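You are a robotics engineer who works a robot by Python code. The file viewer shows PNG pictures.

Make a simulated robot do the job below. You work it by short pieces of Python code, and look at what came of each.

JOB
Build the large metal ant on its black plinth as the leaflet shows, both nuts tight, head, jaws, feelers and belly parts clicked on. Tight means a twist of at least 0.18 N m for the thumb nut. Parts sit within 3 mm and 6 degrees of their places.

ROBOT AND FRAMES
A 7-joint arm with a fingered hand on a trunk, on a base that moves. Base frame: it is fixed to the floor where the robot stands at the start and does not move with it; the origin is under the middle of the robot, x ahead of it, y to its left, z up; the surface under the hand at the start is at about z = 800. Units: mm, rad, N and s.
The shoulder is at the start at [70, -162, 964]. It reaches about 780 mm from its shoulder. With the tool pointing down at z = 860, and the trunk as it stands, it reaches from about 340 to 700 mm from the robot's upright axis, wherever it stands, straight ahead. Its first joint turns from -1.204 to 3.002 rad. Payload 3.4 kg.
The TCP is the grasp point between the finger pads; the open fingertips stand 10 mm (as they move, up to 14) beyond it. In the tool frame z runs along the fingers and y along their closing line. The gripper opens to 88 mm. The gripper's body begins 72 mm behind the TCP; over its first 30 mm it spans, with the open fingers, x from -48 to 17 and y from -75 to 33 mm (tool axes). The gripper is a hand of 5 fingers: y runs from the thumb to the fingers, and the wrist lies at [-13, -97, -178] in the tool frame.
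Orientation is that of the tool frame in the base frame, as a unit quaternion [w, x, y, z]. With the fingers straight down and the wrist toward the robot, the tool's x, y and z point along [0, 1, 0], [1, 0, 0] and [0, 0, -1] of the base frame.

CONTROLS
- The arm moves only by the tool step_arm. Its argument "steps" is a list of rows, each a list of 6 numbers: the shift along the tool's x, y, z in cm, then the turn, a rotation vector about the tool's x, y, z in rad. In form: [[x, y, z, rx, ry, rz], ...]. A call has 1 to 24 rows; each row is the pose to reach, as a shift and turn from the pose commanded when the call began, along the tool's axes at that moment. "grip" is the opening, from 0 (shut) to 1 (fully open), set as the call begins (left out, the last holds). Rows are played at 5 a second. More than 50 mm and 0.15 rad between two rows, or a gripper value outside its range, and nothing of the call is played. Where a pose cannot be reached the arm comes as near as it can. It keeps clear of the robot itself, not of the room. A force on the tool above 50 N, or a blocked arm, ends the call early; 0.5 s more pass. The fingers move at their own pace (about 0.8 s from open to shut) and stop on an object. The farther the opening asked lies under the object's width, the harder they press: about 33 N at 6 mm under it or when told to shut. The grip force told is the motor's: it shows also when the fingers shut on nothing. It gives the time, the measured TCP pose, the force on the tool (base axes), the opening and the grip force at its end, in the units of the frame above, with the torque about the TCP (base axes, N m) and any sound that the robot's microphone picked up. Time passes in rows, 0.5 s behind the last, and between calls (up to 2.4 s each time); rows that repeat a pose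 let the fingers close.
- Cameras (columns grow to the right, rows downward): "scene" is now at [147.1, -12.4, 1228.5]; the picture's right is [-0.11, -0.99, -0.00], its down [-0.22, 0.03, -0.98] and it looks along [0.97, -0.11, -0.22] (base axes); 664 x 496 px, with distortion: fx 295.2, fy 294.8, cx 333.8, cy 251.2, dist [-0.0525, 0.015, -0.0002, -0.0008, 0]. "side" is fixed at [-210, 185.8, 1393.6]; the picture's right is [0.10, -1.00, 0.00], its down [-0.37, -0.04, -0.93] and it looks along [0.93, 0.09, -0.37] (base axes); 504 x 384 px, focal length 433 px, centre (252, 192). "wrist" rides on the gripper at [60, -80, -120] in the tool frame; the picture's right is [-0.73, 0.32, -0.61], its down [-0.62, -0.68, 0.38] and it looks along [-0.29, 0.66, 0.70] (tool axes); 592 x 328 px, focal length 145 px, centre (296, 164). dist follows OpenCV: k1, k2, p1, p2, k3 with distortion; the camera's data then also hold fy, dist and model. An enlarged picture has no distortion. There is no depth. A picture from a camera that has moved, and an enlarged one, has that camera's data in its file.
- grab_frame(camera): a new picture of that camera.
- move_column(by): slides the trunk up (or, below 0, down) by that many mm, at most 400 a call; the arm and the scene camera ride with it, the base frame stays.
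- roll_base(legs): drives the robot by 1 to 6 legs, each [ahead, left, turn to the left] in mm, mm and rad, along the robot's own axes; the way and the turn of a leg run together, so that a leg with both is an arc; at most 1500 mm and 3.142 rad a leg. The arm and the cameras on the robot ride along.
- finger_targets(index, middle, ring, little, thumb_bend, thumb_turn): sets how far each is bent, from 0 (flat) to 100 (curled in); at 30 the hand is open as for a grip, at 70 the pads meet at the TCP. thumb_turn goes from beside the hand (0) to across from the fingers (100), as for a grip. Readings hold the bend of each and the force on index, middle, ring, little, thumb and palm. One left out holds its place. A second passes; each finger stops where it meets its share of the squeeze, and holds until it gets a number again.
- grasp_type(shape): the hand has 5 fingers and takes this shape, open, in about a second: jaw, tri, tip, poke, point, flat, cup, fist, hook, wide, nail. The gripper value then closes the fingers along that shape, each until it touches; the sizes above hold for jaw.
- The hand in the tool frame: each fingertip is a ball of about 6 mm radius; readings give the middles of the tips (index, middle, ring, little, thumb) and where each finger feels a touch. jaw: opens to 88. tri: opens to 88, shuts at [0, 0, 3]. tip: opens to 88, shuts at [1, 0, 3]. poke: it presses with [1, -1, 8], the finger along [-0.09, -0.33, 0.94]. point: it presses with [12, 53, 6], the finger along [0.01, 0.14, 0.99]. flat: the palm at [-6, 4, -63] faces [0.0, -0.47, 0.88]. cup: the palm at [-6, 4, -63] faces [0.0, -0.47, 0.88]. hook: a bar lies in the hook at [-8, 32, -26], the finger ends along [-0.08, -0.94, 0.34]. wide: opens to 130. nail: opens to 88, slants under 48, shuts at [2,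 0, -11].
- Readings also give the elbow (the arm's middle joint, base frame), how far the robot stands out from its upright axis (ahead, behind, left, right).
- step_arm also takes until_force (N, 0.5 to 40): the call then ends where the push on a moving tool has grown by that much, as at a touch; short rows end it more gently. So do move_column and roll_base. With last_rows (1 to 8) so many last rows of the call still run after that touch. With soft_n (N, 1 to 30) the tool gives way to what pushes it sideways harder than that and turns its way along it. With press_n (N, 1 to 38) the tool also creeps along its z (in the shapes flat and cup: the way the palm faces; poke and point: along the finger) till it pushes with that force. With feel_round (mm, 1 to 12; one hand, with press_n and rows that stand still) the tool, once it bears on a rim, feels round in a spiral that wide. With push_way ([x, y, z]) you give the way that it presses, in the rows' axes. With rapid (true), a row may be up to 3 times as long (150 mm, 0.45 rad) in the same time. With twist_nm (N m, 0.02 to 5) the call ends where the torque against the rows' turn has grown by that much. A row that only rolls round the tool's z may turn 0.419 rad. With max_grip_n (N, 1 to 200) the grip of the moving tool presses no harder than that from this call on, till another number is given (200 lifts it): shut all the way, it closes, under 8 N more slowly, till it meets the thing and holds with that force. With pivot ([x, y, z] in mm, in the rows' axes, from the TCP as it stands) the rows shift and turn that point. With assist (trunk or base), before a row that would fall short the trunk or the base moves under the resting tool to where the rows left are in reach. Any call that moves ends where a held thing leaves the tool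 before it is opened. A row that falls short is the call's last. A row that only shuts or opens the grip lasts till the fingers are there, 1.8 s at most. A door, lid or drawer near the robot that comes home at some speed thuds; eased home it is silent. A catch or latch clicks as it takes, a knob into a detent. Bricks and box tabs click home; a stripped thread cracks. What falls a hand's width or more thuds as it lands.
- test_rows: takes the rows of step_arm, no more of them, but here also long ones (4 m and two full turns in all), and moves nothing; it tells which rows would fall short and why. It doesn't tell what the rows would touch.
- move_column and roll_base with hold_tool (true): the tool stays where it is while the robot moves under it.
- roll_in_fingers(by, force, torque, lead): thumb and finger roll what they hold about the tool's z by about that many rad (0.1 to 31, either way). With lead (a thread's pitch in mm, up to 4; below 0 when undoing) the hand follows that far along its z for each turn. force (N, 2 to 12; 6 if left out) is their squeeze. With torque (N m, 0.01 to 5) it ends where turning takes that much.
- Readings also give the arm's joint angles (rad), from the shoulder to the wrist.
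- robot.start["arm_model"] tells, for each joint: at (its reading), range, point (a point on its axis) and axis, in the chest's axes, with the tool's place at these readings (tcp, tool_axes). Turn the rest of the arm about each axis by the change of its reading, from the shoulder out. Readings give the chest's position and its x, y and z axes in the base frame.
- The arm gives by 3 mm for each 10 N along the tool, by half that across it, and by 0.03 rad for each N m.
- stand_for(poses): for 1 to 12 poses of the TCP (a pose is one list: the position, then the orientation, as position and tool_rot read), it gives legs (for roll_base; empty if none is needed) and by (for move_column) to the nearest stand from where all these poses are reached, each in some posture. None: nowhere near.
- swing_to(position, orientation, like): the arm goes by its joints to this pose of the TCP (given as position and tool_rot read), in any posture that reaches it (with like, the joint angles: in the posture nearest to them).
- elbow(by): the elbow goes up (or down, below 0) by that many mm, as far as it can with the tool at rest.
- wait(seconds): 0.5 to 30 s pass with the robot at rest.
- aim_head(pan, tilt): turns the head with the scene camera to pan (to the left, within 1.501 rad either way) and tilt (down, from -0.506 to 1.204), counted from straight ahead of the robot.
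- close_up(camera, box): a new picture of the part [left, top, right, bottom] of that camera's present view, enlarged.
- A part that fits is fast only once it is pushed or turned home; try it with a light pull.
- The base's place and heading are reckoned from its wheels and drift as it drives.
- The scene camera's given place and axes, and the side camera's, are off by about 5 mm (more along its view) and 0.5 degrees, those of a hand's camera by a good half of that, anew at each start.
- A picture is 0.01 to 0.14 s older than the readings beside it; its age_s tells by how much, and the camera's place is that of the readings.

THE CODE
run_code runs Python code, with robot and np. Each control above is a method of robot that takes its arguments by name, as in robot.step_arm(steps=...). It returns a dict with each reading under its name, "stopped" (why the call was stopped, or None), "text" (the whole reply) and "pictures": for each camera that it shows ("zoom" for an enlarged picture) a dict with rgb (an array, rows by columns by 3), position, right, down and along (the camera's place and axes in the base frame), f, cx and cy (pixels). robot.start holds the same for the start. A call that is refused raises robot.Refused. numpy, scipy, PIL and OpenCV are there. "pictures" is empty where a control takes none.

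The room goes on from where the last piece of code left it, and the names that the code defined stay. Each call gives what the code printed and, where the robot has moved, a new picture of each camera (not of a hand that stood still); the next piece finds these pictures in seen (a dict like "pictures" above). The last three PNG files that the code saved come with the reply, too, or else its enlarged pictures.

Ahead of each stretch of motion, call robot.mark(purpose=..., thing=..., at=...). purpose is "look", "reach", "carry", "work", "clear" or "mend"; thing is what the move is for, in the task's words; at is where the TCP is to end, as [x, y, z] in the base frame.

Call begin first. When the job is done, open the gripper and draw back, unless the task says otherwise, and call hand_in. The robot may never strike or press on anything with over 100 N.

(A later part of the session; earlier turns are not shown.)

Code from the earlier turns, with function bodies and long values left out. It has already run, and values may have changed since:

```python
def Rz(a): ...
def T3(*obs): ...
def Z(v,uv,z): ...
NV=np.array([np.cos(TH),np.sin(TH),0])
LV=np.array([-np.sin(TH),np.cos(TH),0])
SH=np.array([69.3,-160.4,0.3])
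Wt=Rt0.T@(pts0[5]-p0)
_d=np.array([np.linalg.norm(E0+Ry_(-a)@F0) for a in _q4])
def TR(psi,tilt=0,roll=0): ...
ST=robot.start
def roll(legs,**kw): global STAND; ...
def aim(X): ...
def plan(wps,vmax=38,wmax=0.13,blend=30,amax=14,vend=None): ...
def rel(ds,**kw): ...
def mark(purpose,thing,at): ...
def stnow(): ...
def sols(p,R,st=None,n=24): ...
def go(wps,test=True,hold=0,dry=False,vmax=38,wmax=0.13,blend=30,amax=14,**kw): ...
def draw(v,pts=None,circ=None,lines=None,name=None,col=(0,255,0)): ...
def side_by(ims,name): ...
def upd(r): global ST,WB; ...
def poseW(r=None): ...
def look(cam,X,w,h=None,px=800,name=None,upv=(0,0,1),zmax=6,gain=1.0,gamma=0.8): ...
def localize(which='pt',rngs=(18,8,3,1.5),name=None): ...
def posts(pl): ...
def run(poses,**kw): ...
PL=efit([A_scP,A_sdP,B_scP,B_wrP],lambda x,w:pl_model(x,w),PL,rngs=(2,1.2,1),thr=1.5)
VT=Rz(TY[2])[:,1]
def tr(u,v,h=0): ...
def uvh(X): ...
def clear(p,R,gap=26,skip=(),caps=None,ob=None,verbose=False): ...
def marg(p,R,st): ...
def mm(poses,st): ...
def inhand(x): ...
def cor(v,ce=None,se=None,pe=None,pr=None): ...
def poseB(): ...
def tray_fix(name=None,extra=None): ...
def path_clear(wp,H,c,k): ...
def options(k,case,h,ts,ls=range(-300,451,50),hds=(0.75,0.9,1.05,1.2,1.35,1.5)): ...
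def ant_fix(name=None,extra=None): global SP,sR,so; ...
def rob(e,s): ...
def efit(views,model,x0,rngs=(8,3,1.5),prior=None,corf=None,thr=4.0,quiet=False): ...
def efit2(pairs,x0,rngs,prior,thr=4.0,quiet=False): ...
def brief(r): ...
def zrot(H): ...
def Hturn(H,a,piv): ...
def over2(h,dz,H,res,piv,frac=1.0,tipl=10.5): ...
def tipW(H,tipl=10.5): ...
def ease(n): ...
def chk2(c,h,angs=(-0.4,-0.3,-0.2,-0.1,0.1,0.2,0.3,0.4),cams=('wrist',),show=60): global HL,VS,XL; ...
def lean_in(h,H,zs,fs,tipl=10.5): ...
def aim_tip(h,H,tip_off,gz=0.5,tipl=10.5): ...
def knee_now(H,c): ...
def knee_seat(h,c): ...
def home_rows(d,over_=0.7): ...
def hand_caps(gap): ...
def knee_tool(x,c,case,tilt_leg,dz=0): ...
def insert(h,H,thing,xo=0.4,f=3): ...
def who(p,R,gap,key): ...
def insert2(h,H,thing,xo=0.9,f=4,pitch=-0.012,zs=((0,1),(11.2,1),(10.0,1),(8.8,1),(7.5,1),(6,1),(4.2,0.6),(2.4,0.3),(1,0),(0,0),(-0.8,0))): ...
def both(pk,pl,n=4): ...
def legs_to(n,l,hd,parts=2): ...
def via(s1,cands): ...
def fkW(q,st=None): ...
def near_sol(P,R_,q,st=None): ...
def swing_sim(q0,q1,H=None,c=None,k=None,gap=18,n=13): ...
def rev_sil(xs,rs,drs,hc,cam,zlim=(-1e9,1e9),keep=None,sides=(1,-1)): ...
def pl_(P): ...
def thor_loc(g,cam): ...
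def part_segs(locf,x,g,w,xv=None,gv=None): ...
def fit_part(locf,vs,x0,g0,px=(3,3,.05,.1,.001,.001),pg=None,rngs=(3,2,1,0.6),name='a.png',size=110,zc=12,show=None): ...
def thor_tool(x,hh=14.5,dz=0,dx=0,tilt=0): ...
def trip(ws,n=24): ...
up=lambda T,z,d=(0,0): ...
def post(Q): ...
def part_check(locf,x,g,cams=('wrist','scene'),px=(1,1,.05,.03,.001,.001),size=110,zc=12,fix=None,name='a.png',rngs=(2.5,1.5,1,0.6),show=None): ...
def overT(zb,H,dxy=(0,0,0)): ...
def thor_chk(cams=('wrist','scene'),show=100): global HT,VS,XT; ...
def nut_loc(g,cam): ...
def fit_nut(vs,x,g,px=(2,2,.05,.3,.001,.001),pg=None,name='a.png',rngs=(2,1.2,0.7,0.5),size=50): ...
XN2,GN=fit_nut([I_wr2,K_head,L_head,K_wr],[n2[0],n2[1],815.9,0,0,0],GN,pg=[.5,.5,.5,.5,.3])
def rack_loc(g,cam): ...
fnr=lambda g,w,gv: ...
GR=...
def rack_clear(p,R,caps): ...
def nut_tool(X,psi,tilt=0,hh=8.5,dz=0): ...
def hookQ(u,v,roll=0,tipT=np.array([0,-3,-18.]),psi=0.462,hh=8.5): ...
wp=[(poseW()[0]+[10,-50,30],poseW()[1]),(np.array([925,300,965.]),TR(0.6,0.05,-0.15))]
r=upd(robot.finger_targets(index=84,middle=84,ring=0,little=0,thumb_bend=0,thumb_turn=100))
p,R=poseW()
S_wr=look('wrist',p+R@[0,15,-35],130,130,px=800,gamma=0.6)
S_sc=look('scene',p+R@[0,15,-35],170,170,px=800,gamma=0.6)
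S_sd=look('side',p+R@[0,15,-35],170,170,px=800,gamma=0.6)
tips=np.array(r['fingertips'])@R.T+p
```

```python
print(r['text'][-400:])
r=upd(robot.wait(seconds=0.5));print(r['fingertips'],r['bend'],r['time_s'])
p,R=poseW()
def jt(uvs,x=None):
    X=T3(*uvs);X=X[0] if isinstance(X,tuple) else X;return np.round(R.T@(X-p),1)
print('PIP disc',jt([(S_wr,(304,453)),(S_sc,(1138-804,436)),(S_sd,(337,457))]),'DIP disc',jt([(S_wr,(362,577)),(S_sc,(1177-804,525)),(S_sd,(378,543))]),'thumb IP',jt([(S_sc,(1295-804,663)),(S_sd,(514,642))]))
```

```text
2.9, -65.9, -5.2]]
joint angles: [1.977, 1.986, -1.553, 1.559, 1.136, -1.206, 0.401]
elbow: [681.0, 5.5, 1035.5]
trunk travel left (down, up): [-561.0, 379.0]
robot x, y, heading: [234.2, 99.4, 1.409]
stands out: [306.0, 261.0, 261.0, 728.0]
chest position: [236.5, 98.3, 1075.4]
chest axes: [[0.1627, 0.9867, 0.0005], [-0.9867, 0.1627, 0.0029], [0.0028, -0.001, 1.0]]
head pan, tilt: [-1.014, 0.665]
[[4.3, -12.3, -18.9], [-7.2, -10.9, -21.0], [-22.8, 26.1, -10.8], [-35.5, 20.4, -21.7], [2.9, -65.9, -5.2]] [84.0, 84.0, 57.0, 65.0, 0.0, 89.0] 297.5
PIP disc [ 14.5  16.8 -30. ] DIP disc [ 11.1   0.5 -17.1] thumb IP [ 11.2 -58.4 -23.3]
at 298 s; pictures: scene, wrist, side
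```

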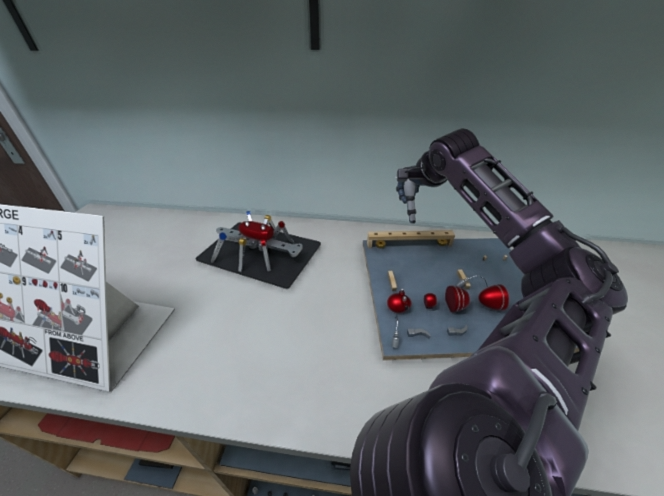

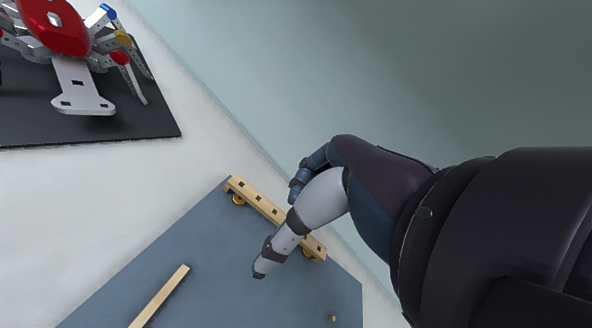

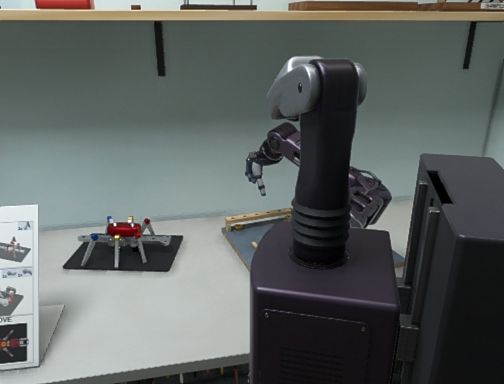

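```python
r=upd(robot.grasp_type(shape='wide'));print(r['fingertips'],r['bend'])
r=upd(robot.finger_targets(index=82,middle=81));print(r['fingertips'],r['bend'],r['time_s'])
```

```text
[[5.3, 66.7, -10.0], [-9.4, 67.9, -8.7], [-23.5, 69.0, -12.6], [-37.9, 62.9, -29.9], [0.3, -71.3, -11.3]] [17.0, 18.0, 14.0, 3.0, 0.0, 87.0]
[[8.8, 38.2, 1.1], [-10.4, 38.1, -1.0], [-22.8, 70.6, -14.0], [-37.6, 65.3, -31.5], [1.4, -70.2, -13.1]] [41.0, 43.0, 12.0, 0.0, 0.0, 100.0] 299.8
at 300 s; pictures: scene, wrist, side
```

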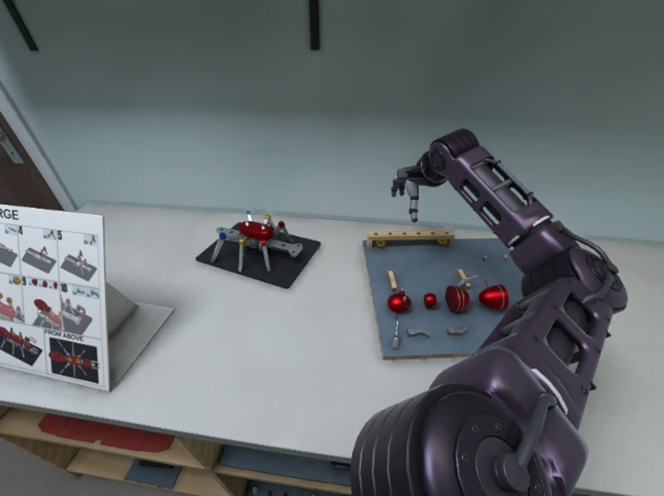

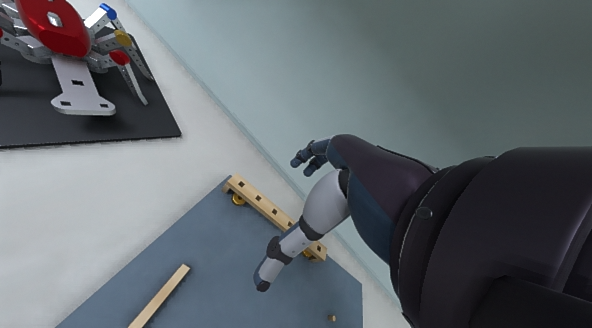

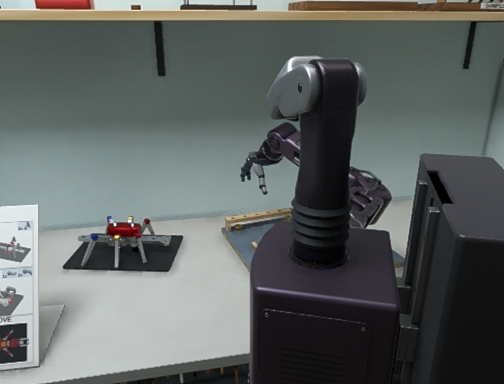

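```python
A_=np.array
def hook_caps():
    ix=[A_([3.4,-11.9,-15.8]),A_([4,0.5,-17.1]),A_([7,16.8,-30]),A_([8,27,-68])];md=[A_([-7.2,-10.5,-17]),A_([-7.5,3,-17]),A_([-8,20,-30.5]),A_([-8,29,-70])]
    th=[A_([1.4,-70.2,-13.1]),A_([3,-60,-29]),A_([4,-42,-48]),A_([6,-20,-68])];c=[]
    for f in (ix,md): c+=[(f[0],f[1]*.5+f[0]*.5,6.2),(f[1],f[1]+1e-3,7.7),(f[1],f[2],7.2),(f[2],f[3],8.3)]
    c+=[(th[0],th[1]*.5+th[0]*.5,7),(th[1],th[2],9),(th[2]*.8+th[3]*.2,th[3],14),(A_([-22.8,70.6,-14]),A_([-24,25,-72]),8),(A_([-37.6,65,-31]),A_([-40,20,-68]),8)]
    for x_ in (3,-15,-34): c.append((A_([x_,18,-76]),A_([x_*0.7-3,-45,-110]),15))
    return c
HC=hook_caps();TIPT=A_([-1.9,-11.2,-16.3])
def hookQ(u,v,psi=0.462,roll=0,tilt=0,hh=10.3):
    Rt=TR(psi,tilt,roll);return tr(u,v,hh)-Rt@TIPT,Rt
for psi in (0.462,0.3,0.15):
    print(psi,[(v,rack_clear(*hookQ(213,v,psi),HC)) for v in (340,333,330,327)])
    print('    start',[rack_clear(*hookQ(214,358,psi,hh=hh),HC)[0] for hh in (20,30,40)],'D',[round(sols(*Q,stnow(),6)[0][3]) if sols(*Q,stnow(),6) else None for Q in (hookQ(214,358,psi),hookQ(214,358,psi,hh=48))],marg(*hookQ(214,358,psi),stnow()))
    print('    ',trip([hookQ(190,335,psi,hh=75),hookQ(214,358,psi,hh=50),hookQ(214,358,psi),hookQ(212,330,psi)]))
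print(_d.max())
```

```text
0.462 [(340, [-1.5, 173.9, 5.2, 0.1]), (333, [2.9, 174.2, 3.5, 0.1]), (330, [1.0, 174.3, 3.5, 0.1]), (327, [-0.9, 174.5, 3.5, 0.1])]
    start [-2.4, 3.7, 3.8] D [None, None] None
     would fall short: row 2, 3 (row 2: the arm is stretched; short by 16.0 mm and 0.0 rad; another posture of the arm reaches the last pose; with assist t
0.3 [(340, [-2.4, 169.8, 2.9, 0.1]), (333, [2.2, 170.3, 1.3, 0.1]), (330, [1.6, 170.5, 0.8, 0.1]), (327, [-0.3, 170.9, 0.2, 0.1])]
    start [-3.4, 3.5, 4.6] D [None, None] None
     would fall short: row 2, 3 (row 2: the arm is stretched; short by 8.0 mm and 0.0 rad; another posture of the arm reaches the last pose; with assist th
0.15 [(340, [-3.7, 166.1, 0.7, 0.1]), (333, [1.0, 166.5, -1.4, 0.1]), (330, [0.7, 166.8, -2.3, 0.1]), (327, [-1.2, 167.1, -3.4, 0.1])]
    start [-4.9, 1.7, 3.8] D [None, None] None
     would fall short: row 3 (row 3: the arm is stretched; short by 19.0 mm and 0.0 rad; another posture of the arm reaches the last pose; with assist the 
572.8810981156574
at 300 s; pictures: scene, wrist, side
```

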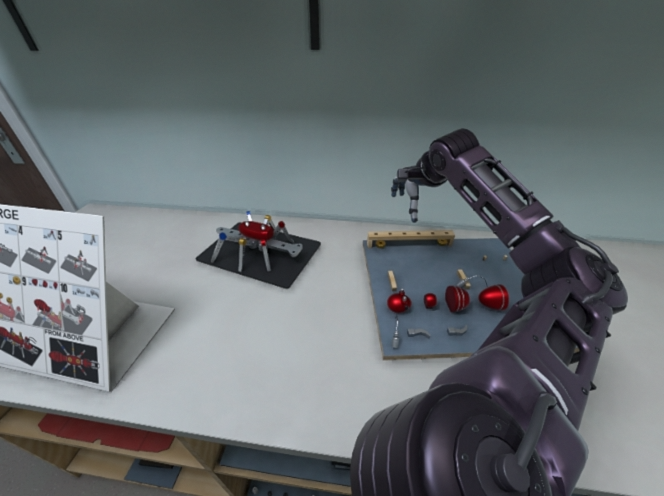

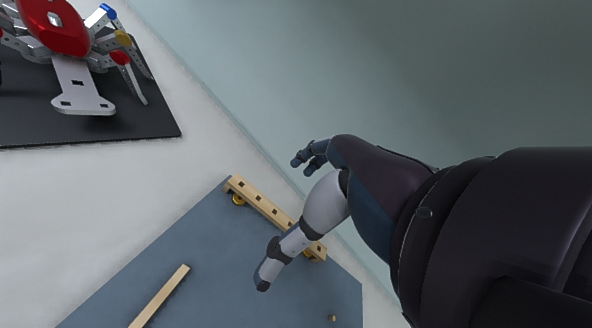

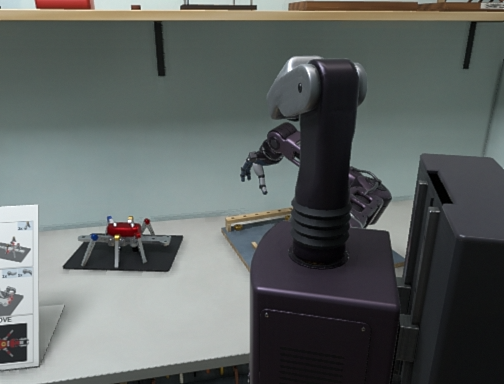

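```python
p,R=poseW();X=p+R@[3,-45,-45]
S_wr=look('wrist',X,130,130,px=620,gamma=0.6);S_sc=look('scene',X,130,130,px=620,gamma=0.6);S_sd=look('side',X,130,130,px=620,gamma=0.6)
th=[A_([1.4,-70.2,-13.1]),A_([3,-60,-29]),A_([4,-42,-48]),A_([6,-20,-68])]
side_by([draw(v,circ=[(p+R@a,rr) for a,rr in zip(th,(6,9,10,14))],lines=[np.array(th)@R.T+p]) for v in (S_wr,S_sc,S_sd)],'a.png')
print([np.round(R.T@(cor(v)['position']-p)) for v in (S_wr,S_sc,S_sd)])
```

```text
[array([  59.,  -77., -123.]), array([ 270., -511., -397.]), array([ 567., -938., -541.])]
at 300 s; pictures: a.png
```

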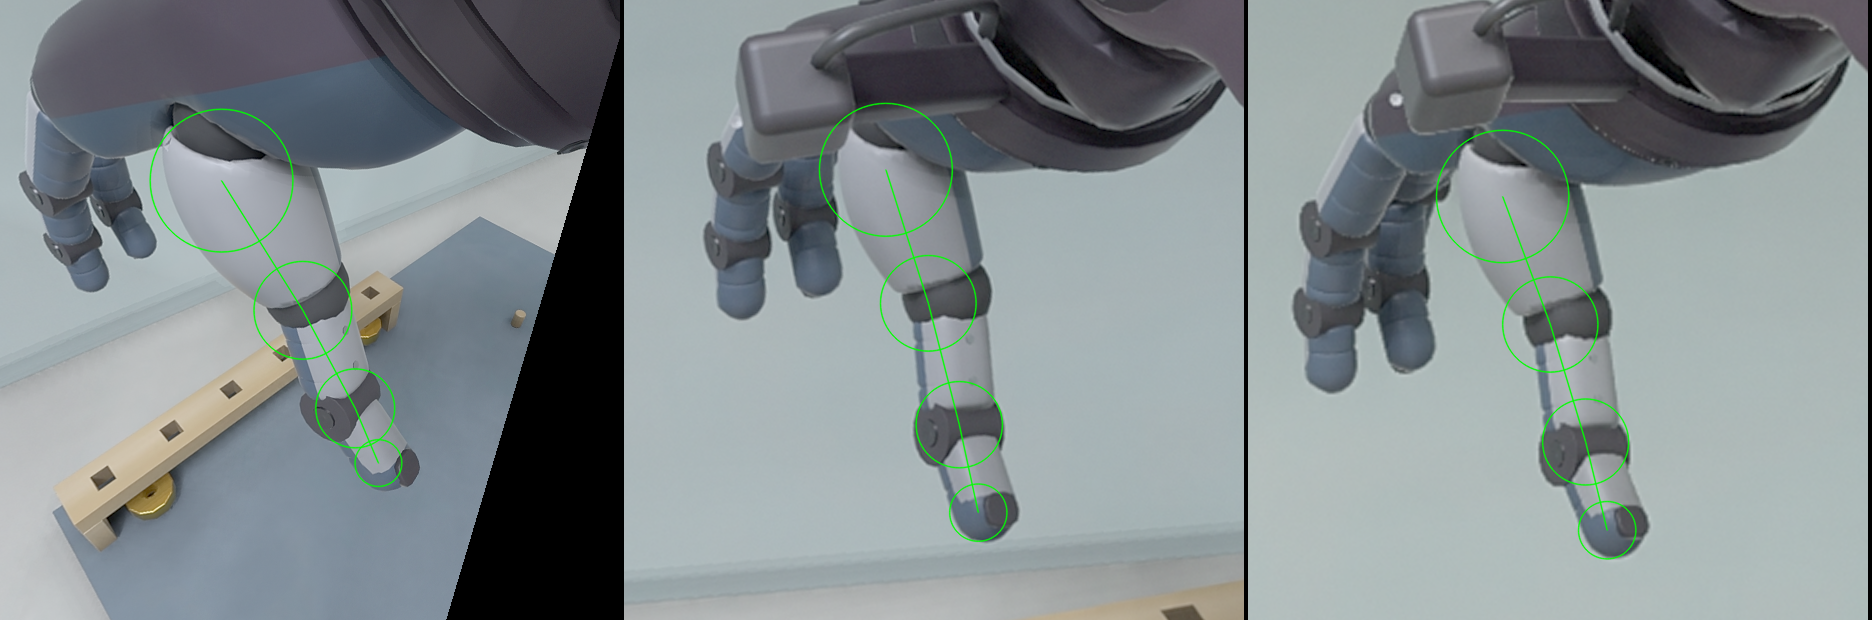

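```python
def jt(uvs):
    X=T3(*uvs);X=X[0] if isinstance(X,tuple) else X;return np.round(R.T@(X-p),1)
print('MCP',jt([(S_wr,(309,299)),(S_sc,(947-624,293)),(S_sd,(1568-1248,316))]))
print('IP disc',jt([(S_wr,(324,417)),(S_sc,(932-624,434)),(S_sd,(1557-1248,456))]))
print('CMC',jt([(S_wr,(215,128)),(S_sc,(885-624,122)),(S_sd,(1502-1248,148))]))
print('idx PIP',jt([(S_wr,(31,192)),(S_sc,(716-624,167)),(S_sd,(1313-1248,227))]),'idx DIP',jt([(S_wr,(53,256)),(S_sc,(714-624,247)),(S_sd,(1304-1248,313))]))
```

```text
MCP [ -0.3 -41.1 -48.6]
IP disc [  6.6 -55.4 -23.8]
CMC [  7.5 -20.  -79.4]
idx PIP [ 17.7  39.6 -35.6] idx DIP [ 19.   36.  -16.2]
at 300 s; pictures: none, as the robot has not moved
```

```python
r=upd(robot.finger_targets(index=83,middle=82,thumb_bend=0,thumb_turn=0));print(r['fingertips'],r['bend'])
Q=hookQ(205,345,0.462,-0.3,hh=85);r=go([Q],vmax=22,amax=8,hold=3);print(r['fingertips'],r['bend'])
tray_fix();p,R=poseW();X=p+R@[15,5,-45]
S_wr=look('wrist',X,130,130,px=620,gamma=0.6);S_sc=look('scene',X,130,130,px=620,gamma=0.6);S_sd=look('side',X,130,130,px=620,gamma=0.6)
tips=np.array(r['fingertips'])@R.T+p
side_by([draw(v,circ=[(t_,6) for t_ in tips]) for v in (S_wr,S_sc,S_sd)],'a.png')
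```

```text
[[5.3, -0.9, -5.3], [-9.2, 4.2, -9.8], [-22.8, 70.6, -14.0], [-37.8, 64.7, -31.9], [21.1, -67.4, -7.2]] [75.0, 75.0, 12.0, 0.0, 0.0, 84.0]
stopped: no | time_s=304.2 force=[0.2, -0.1, 0.1] gripper_width=83.0 finger forces=[0.0, 0.0, 0.0, 0.0, 0.0, 0.0] joint angles=[2.09, 1.98, -1.84, 1.03, 1.23, -0.7, 0.08] elbow [ 659. -161. 1020.]
   > mean force: [0.16, 0.13, 0.06]
   at [1047.4   211.49  889.4 ] off [0.47 0.8  0.75] deg [ 0.13 -0.1  -0.14]
[[4.0, -12.9, -16.8], [-8.0, -9.8, -17.4], [-22.8, 70.6, -14.0], [-38.8, 65.5, -32.0], [85.1, -46.8, -60.2]] [83.0, 82.0, 12.0, 0.0, 0.0, 19.0]
efit n 97 median 0.04 inliers 0.97 | hand pose fix [-0.38  0.77  0.11] [-0.    0.03 -0.05] (was [-0.23  0.84  0.5 ] )
at 304 s; pictures: scene, wrist, side, a.png
```

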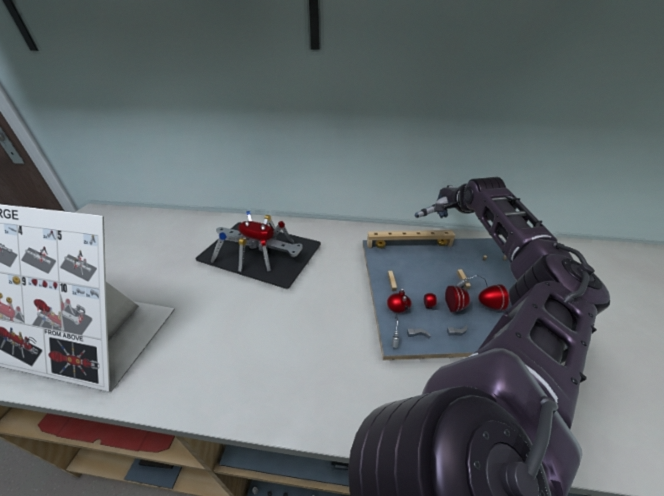

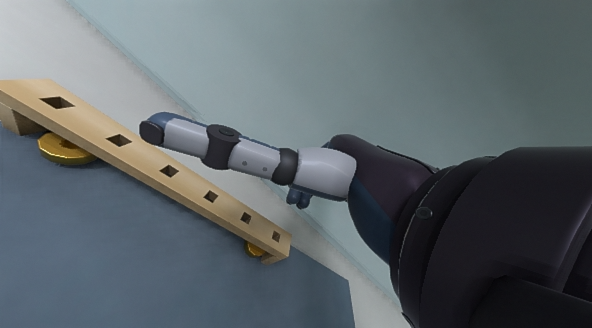

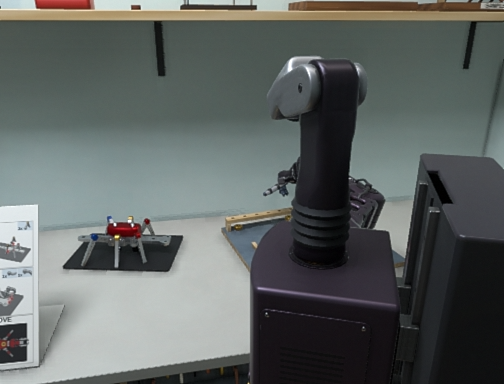

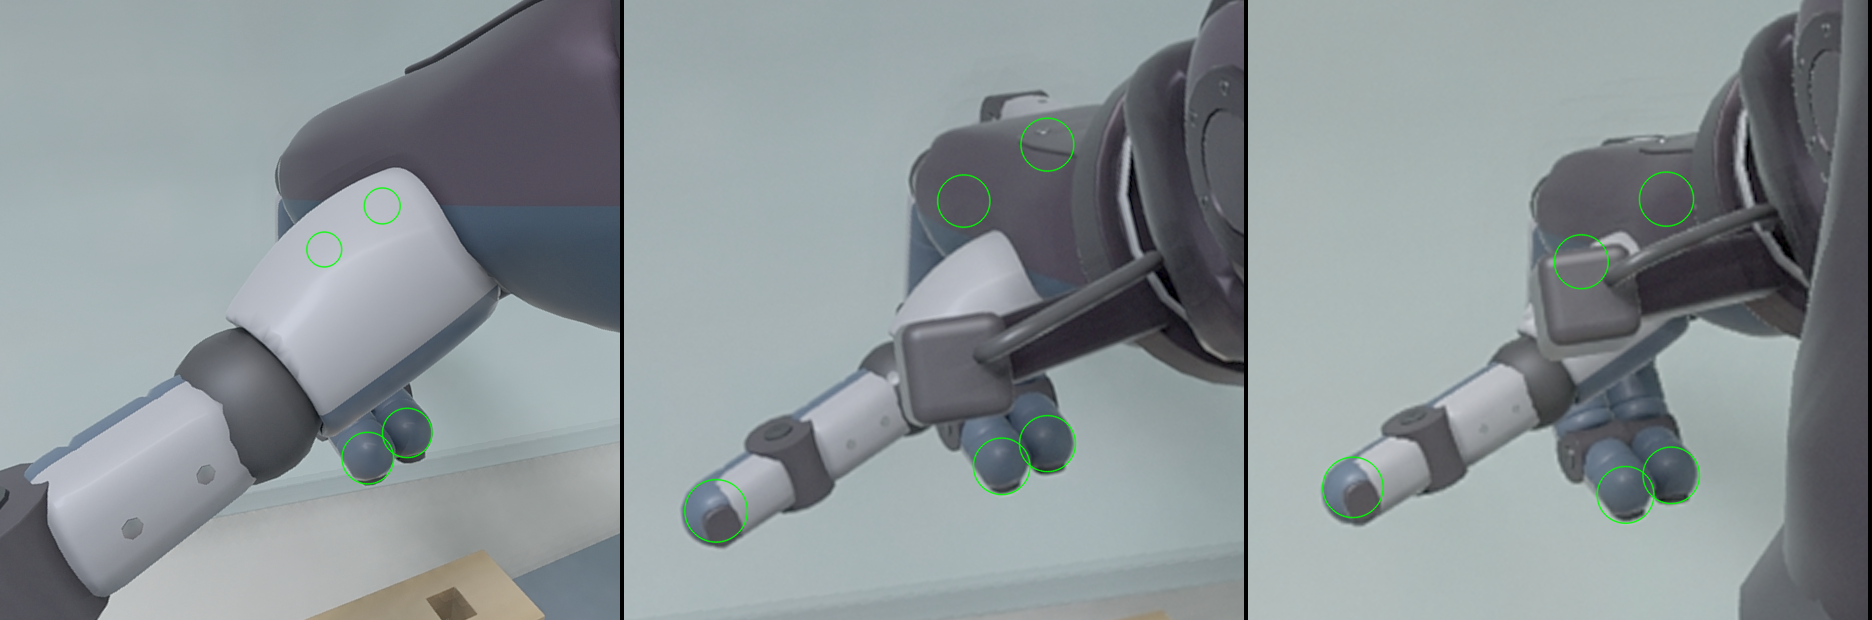

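```python
def hook_caps():
    ix=[A_([4,-12.9,-16.8]),A_([4,0,-17.3]),A_([7,16.5,-30]),A_([8,27,-68])];md=[A_([-8,-9.8,-17.4]),A_([-8.3,4,-17.3]),A_([-8.5,21,-30.5]),A_([-8,29,-70])];c=[]
    for f in (ix,md): c+=[(f[0],f[1]*.5+f[0]*.5,6.2),(f[1],f[1]+1e-3,7.5),(f[1],f[2],7.0),(f[2],f[3],8.3)]
    c+=[(A_([15,-23,-77]),A_([35,-30,-72]),14),(A_([35,-30,-72]),A_([85,-47,-60]),9),(A_([-22.8,70.6,-14]),A_([-24,25,-72]),8),(A_([-37.6,65,-31]),A_([-40,20,-68]),8),(A_([63,-88,-128]),A_([63,-88,-128.1]),20)]
    for x_ in (3,-15,-34): c.append((A_([x_,18,-76]),A_([x_*0.7-3,-45,-110]),15))
    return c
HC=hook_caps();TIPT=A_([-2,-11.3,-17.1]);PSH=0.42
def Dist(Q):
    n_,l,hd,zc=stnow();c_=NV*n_+LV*l+[0,0,zc];Rb=Rz(hd);return round(float(np.linalg.norm(Rb.T@(Q[0]-c_)+Rb.T@Q[1]@Wt-SH)))
for ro in (-0.35,-0.25,-0.15,-0.05,0.05,0.15):
    hh=next(x for x in np.arange(6,16,0.25) if rack_clear(*hookQ(213,335,PSH,ro,hh=x),HC)[3]>=1.7)
    v=next(x for x in np.arange(320,345,0.5) if rack_clear(*hookQ(213,x,PSH,ro,hh=hh),HC)[0]>=1.2)
    print(ro,'hh',hh,'v',v,rack_clear(*hookQ(213,v,PSH,ro,hh=hh),HC),'D end',Dist(hookQ(213,v,PSH,ro,hh=hh)),'D entry',Dist(hookQ(213,359,PSH,ro,hh=hh)),'entry clr',min(rack_clear(*hookQ(213,359,PSH,ro,hh=x),HC)[0] for x in (10,20,30,40,50)))
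```

```text
-0.35 hh 8.75 v 338.0 [1.3, 99.8, 3.4, 1.7] D end 534 D entry 552 entry clr -1.3
-0.25 hh 8.75 v 335.5 [1.3, 100.3, 2.7, 1.9] D end 540 D entry 560 entry clr -1.5
-0.15 hh 8.5 v 332.5 [1.4, 101.0, 2.4, 1.8] D end 548 D entry 571 entry clr 0.4
-0.05 hh 8.5 v 329.0 [1.3, 101.8, 2.4, 1.8] D end 556 D entry 583 entry clr 4.1
0.05 hh 9.75 v 327.5 [1.6, 102.4, 2.4, 1.7] D end 568 D entry 596 entry clr 4.0
0.15 hh 12.0 v 326.0 [1.6, 103.4, 2.4, 1.7] D end 580 D entry 610 entry clr 4.0
at 304 s; pictures: none, as the robot has not moved
```

```python
Q=hookQ(213.5,358.5,PSH,-0.2,hh=44);r=go([hookQ(212,357,PSH,-0.22,hh=62),Q],vmax=14,amax=6,blend=8);print(r['fingertips'],r['bend'])
def hook_show(X,size=90):
    tray_fix();p,R=poseW();tips=np.array(ST['fingertips'])@R.T+p;print('tips uvh',[np.round(uvh(t_),1).tolist() for t_ in tips[[0,1,4]]])
    vs=[look(cm,X,size,size,px=620,gamma=0.6) for cm in ('wrist','scene')]
    side_by([draw(v,circ=[(t_,6) for t_ in tips[:2]],lines=[np.array(s[:2]) for s in fnr(GR,cor(v),GR)]) for v in vs],'a.png');return vs
hook_show(tr(214,340,25));
```

```text
stopped: no | time_s=306.5 force=[0.7, -0.3, -0.2] gripper_width=92.0 finger forces=[0.0, 0.2, 0.0, 0.0, 0.0, 0.0] joint angles=[2.21, 1.85, -2.11, 0.73, 1.46, -0.65, -0.08] elbow [ 682. -132. 1025.]
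   at [1061.07  205.69  846.16] off [-1.08 -2.51  0.76] deg [ 0.07 -0.08  0.1 ]
[[4.0, -12.9, -16.8], [-8.0, -9.8, -17.4], [-22.8, 70.6, -14.0], [-39.4, 65.0, -31.2], [90.4, -39.4, -74.7]] [83.0, 82.0, 12.0, 0.0, 0.0, 4.0]
efit n 103 median 0.04 inliers 0.98 | hand pose fix [ 1.04  0.15 -1.46] [-0.04 -0.01  0.04] (was [ 0.64 -0.12 -1.14] )
tips uvh [[209.2, 355.6, 43.8], [221.3, 358.0, 45.0], [121.4, 321.5, 95.2]]
at 307 s; pictures: scene, wrist, side, a.png
```

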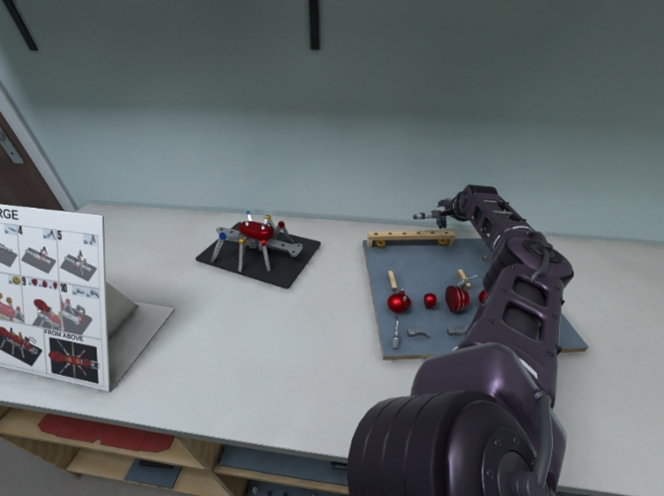

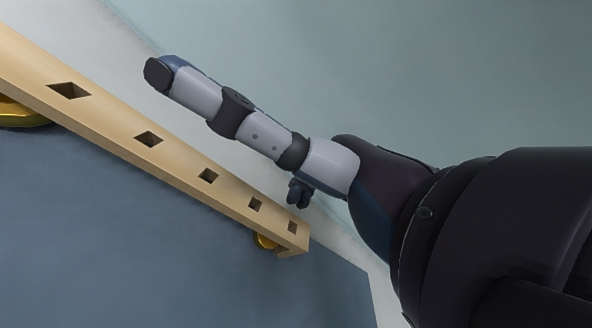

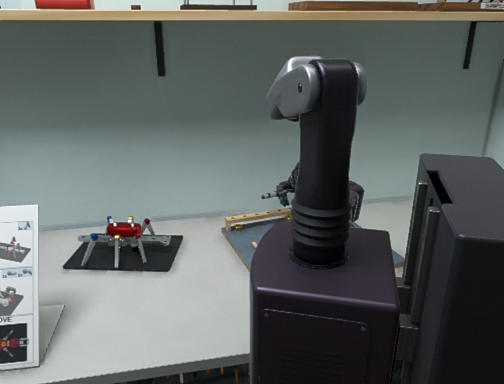

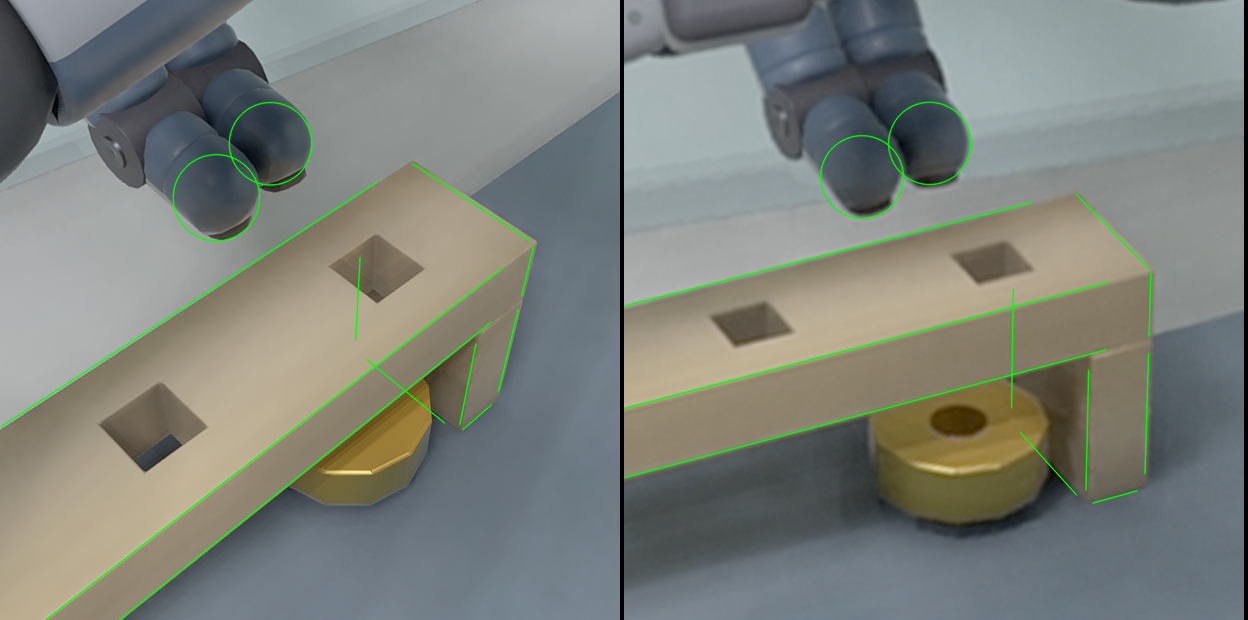

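```python
ps=[hookQ(u,v,PSH,ro,hh=hh) for u,v,ro,hh in ((212,358.3,-0.2,41),(210.8,358.8,-0.2,35),(210.3,358.8,-0.2,29),(210.3,358.5,-0.2,23),(210.3,357.5,-0.2,17.5),(210.3,356,-0.19,13),(210.3,355,-0.18,10.5))]
print(trip(ps),[Dist(q) for q in ps])
r=run(ps,until_force=2.5);vs=hook_show(tr(214,335,15),size=80)
```

```text
every row is in reach [559, 560, 560, 561, 561, 562, 562]
stopped: no | time_s=308.5 force=[-0.1, 0.3, -0.3] gripper_width=92.0 finger forces=[0.1, 0.0, 0.0, 0.0, 0.0, 0.0] joint angles=[2.35, 1.83, -2.37, 0.66, 1.57, -0.58, -0.12] elbow [ 688. -121. 1018.]
   at [1056.98  210.49  810.73] off [-0.35  1.1  -0.88] deg [-0.06  0.36  0.22]
efit n 68 median 0.02 inliers 0.90 | hand pose fix [0.28 0.62 0.47] [-0.  0.  0.] (was [0.22 0.81 0.33] )
tips uvh [[203.4, 354.0, 9.3], [215.5, 356.4, 10.4], [115.8, 321.1, 61.9]]
at 308 s; pictures: scene, wrist, side, a.png
```

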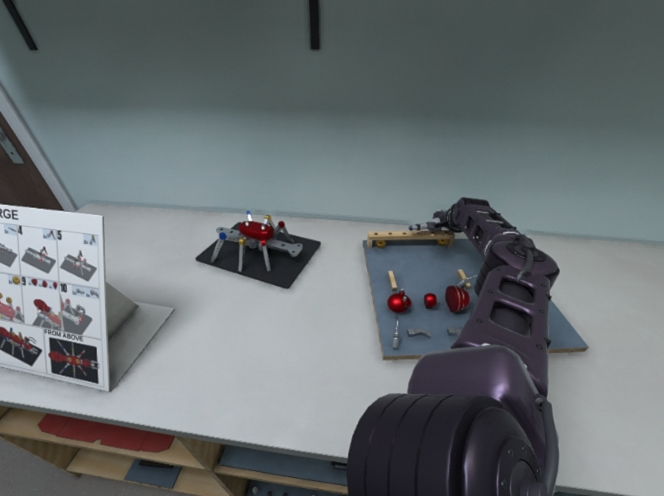

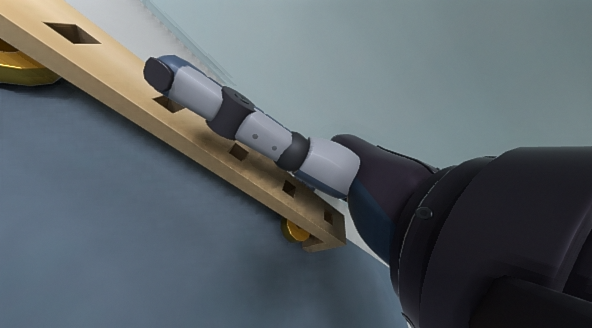

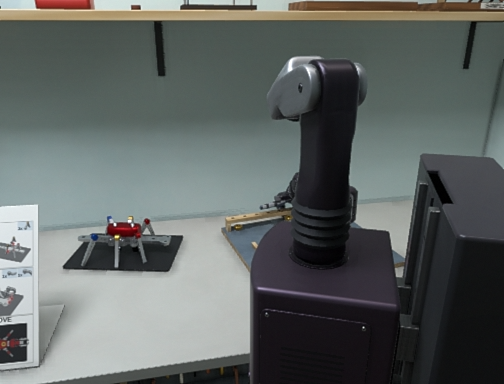

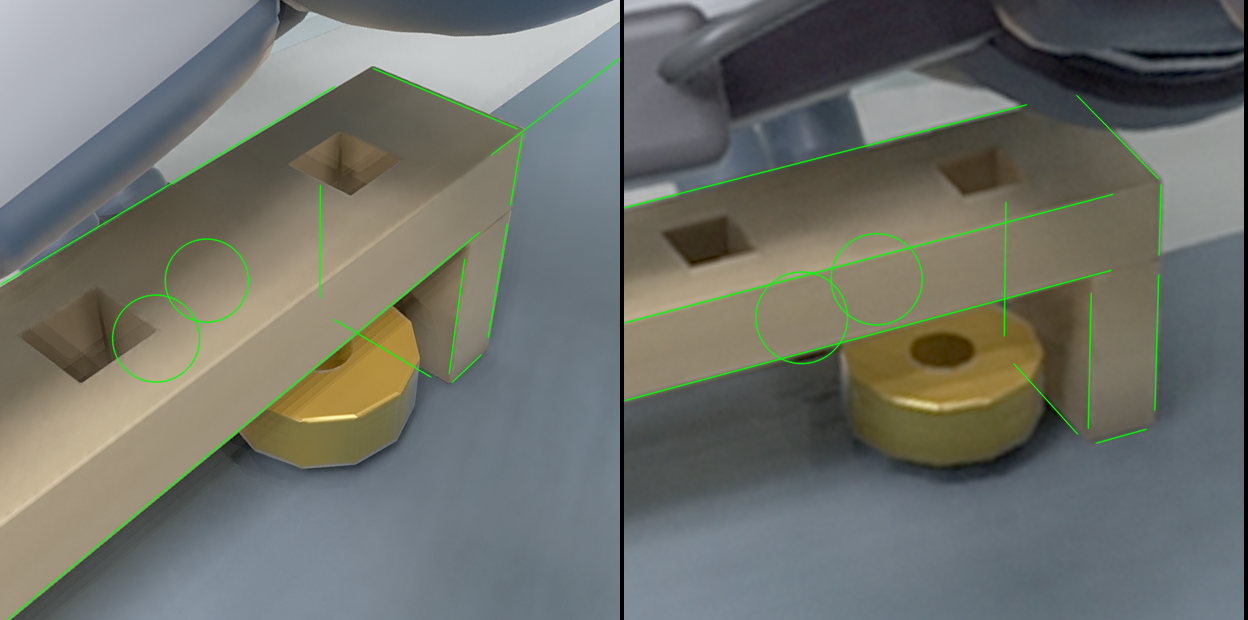

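```python
ps=[hookQ(u,v,PSH,ro,hh=hh) for u,v,ro,hh in ((210.5,353.5,-0.175,9.8),(210.7,351,-0.16,9.6),(210.8,347.5,-0.14,9.5),(210.8,343.5,-0.115,9.5),(210.7,339.5,-0.085,9.5),(210.5,336,-0.055,9.5),(210.3,333,-0.03,9.6),(210.1,330.5,-0.01,9.7),(210,329,0.0,9.8))]
print(trip(ps),[Dist(q) for q in ps],[rack_clear(*q,HC) for q in ps[-3:]])
mark('work','nut',ps[-1][0]);r=run(ps,until_force=2.5);vs=hook_show(tr(212,322,12),size=80)
```

```text
every row is in reach [562, 561, 561, 560, 560, 560, 561, 561, 561] [[3.5, 98.6, 5.1, 2.6], [2.3, 99.0, 5.3, 2.5], [1.6, 99.3, 5.4, 2.5]]
stopped: no | time_s=310.6 force=[0.0, -0.2, -0.7] gripper_width=92.0 finger forces=[0.0, 0.0, 0.0, 0.1, 0.0, 0.0] joint angles=[2.2, 1.82, -2.23, 0.7, 1.54, -0.78, -0.05] elbow [ 687. -127. 1025.]
   at [1031.71  198.29  809.78] off [0.42 1.39 1.16] deg [-0.09  0.05 -0.26]
efit n 43 median 0.09 inliers 0.77 | hand pose fix [-0.47 -0.56 -0.38] [-0.02 -0.02  0.04] (was [ 0.25  0.58 -0.42] )
tips uvh [[203.6, 327.6, 10.7], [214.7, 329.4, 11.8], [116.0, 305.1, 68.5]]
at 311 s; pictures: scene, wrist, side, a.png
```

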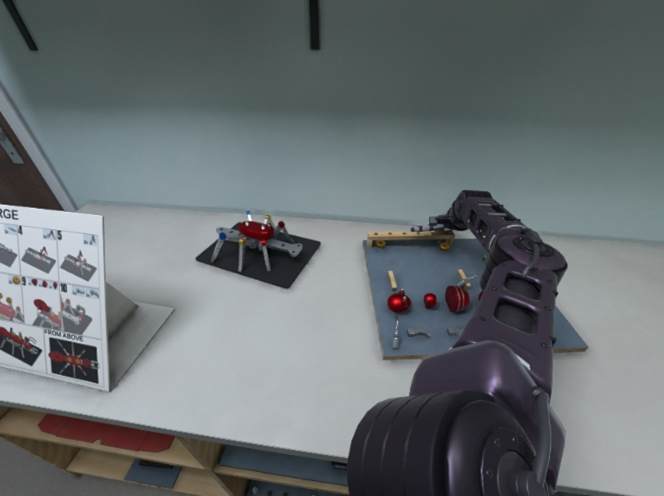

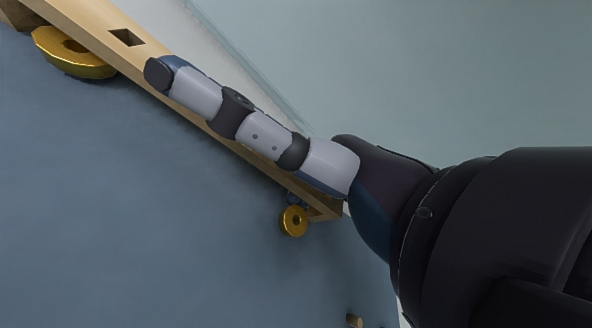

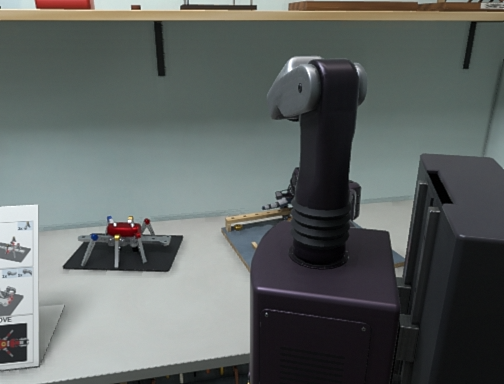

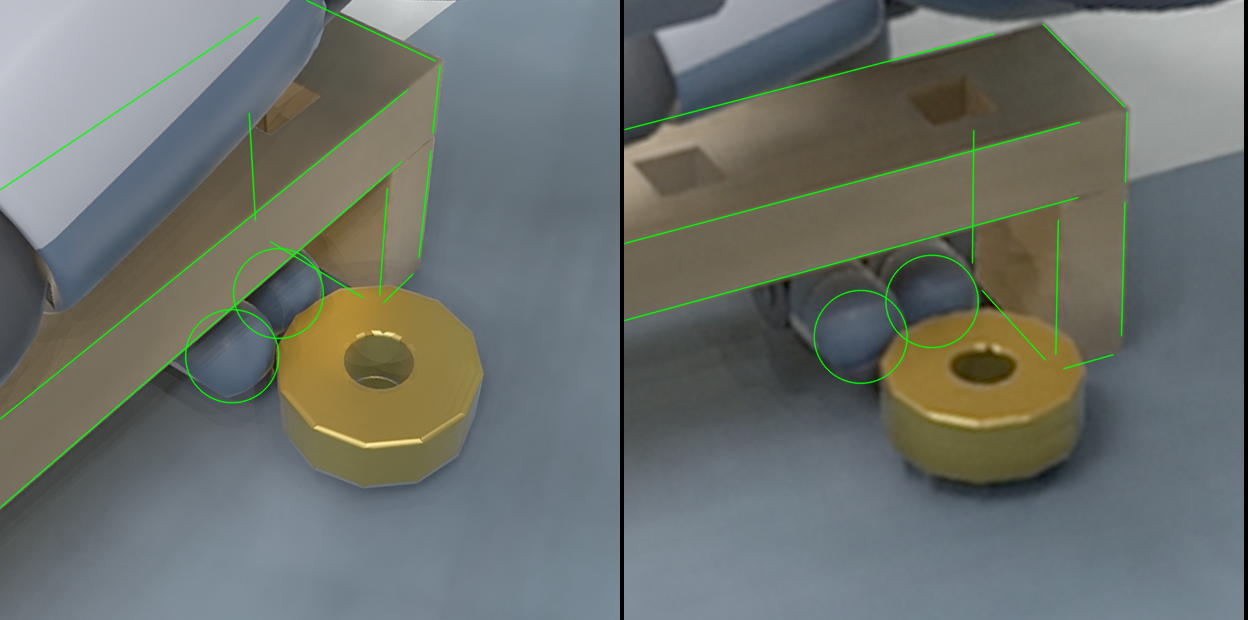

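```python
r=rel([-VT*a+[0,0,-0.35*a] for a in (1.2,2.4,3.2)],until_force=1.5)
vs=hook_show(tr(212,318,12),size=80)
X=Z(vs[1],(982-624,366),815.9+13);print(uvh(X))
XN2,_=fit_nut(vs,[*tr(213,308,0),0,0,0],GN,name='b.png',rngs=(4,2.5,1.2,0.7));print(uvh(XN2[:3]))
```

```text
stopped: no | time_s=311.6 force=[-0.4, -0.3, -0.8] gripper_width=92.0 finger forces=[0.2, 0.0, 0.0, 0.0, 0.0, 0.0] joint angles=[2.18, 1.84, -2.2, 0.73, 1.52, -0.78, -0.04] elbow [ 686. -129. 1028.]
   at [1029.18  194.95  808.43]
efit n 39 median 0.09 inliers 0.77 | hand pose fix [-0.41 -0.9  -1.04] [-0.03 -0.02  0.02] (was [ 0.31 -0.47 -0.27] )
tips uvh [[204.6, 323.7, 10.0], [215.9, 325.9, 9.7], [117.1, 301.5, 66.2]]
[213.07 307.7   12.99]
efit n 188 median 0.13 inliers 0.95 | pose [1004.78  177.72  815.86] [-3.89 -0.06  0.01] shape 
[213.84 308.1   -0.06]
at 312 s; pictures: scene, wrist, side, a.png, b.png
```

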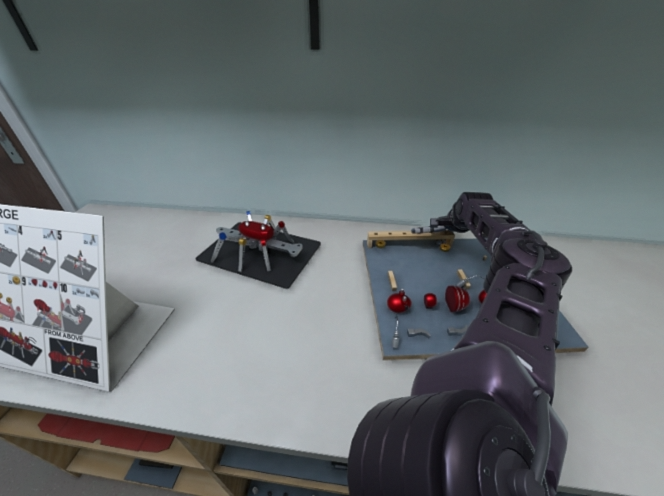

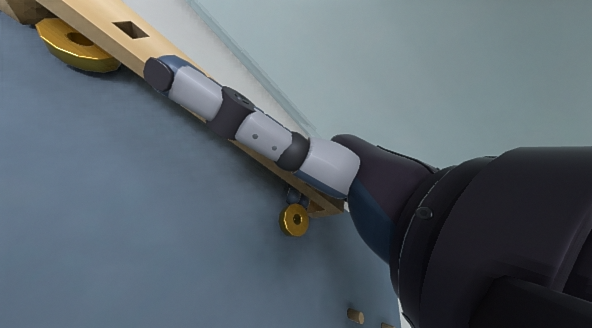

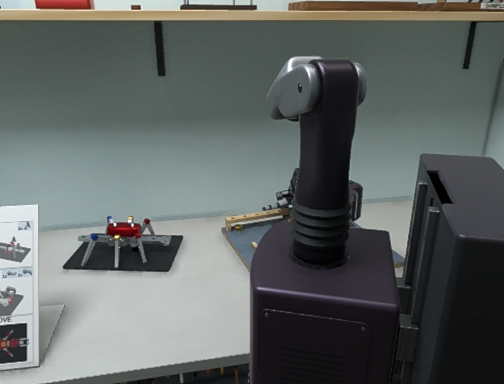

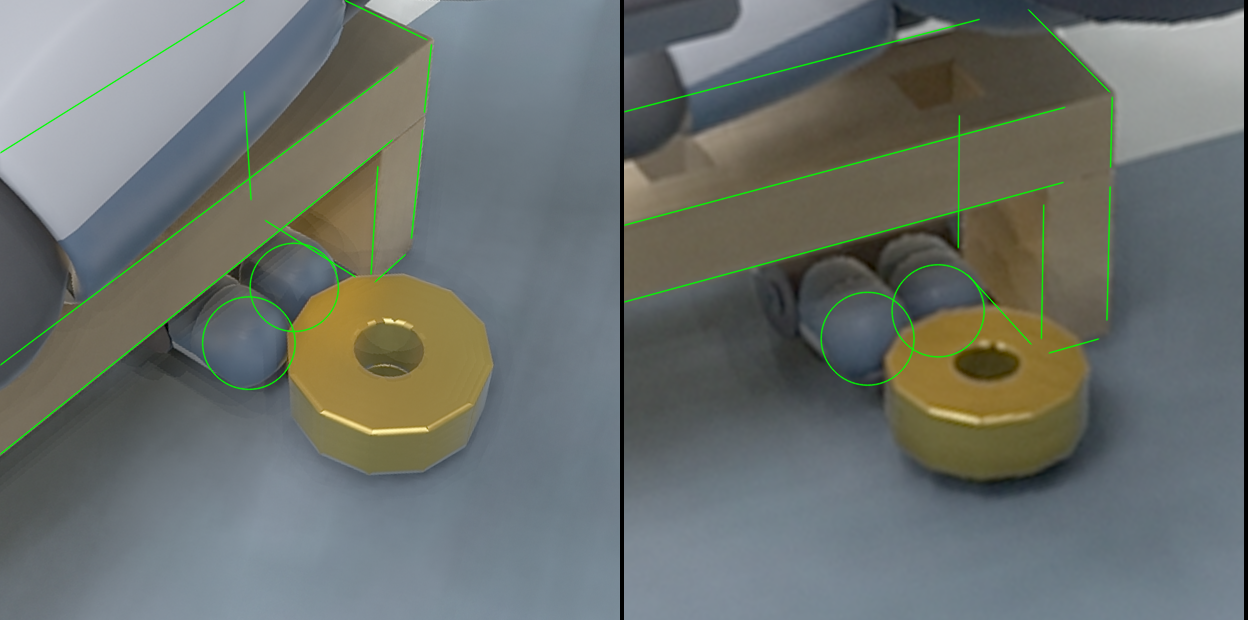

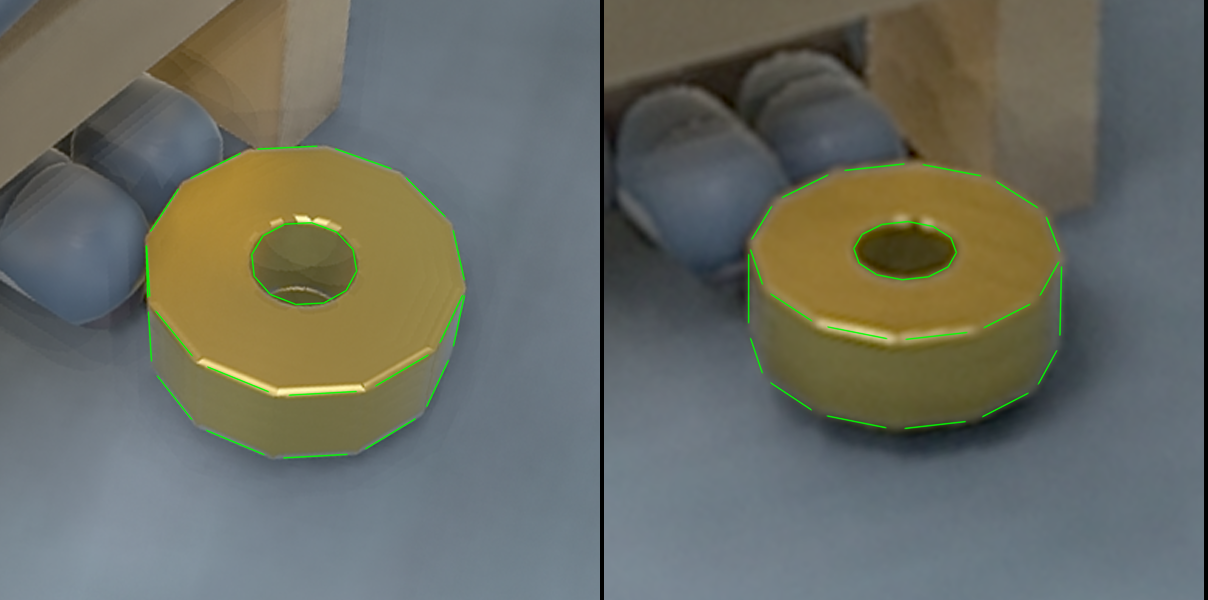

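```python
wp=[hookQ(208,338,PSH,-0.07,hh=11.5),hookQ(200,354,PSH,-0.15,hh=14),hookQ(120,356,PSH,-0.1,hh=14.5),hookQ(62,356,PSH,-0.08,hh=14),hookQ(41,353.5,PSH,-0.08,hh=12)]
pl=plan(wp,20,0.05,6,5);print(len(pl),np.min([rack_clear(*q,HC) for q in pl[1:]],0),max(Dist(q) for q in pl))
mark('reach','nut',wp[-1][0]);r=go(wp,vmax=20,wmax=0.05,blend=6,amax=5);vs=hook_show(tr(44,335,12),size=80)
```

```text
15 [1.9 9.5 5.8 3. ] 559
stopped: no | time_s=315.7 force=[-0.5, -0.3, -0.5] gripper_width=92.0 finger forces=[0.0, 0.1, 0.0, 0.1, 0.1, 0.0] joint angles=[1.93, 1.62, -2.28, 1.1, 1.18, -0.65, 0.83] elbow [ 708.  -83. 1058.]
   at [980.69 361.5  811.71] off [ 1.54  1.83 -0.06] deg [ 0.26 -0.34 -0.08]
efit n 30 median 0.10 inliers 0.80 | hand pose fix [-0.01 -0.38 -0.16] [ 0.   -0.   -0.02] (was [ 0.55 -0.09 -0.39] )
tips uvh [[33.9, 353.1, 13.1], [45.2, 355.3, 12.9], [-53.6, 326.0, 67.2]]
at 316 s; pictures: scene, wrist, side, a.png
```

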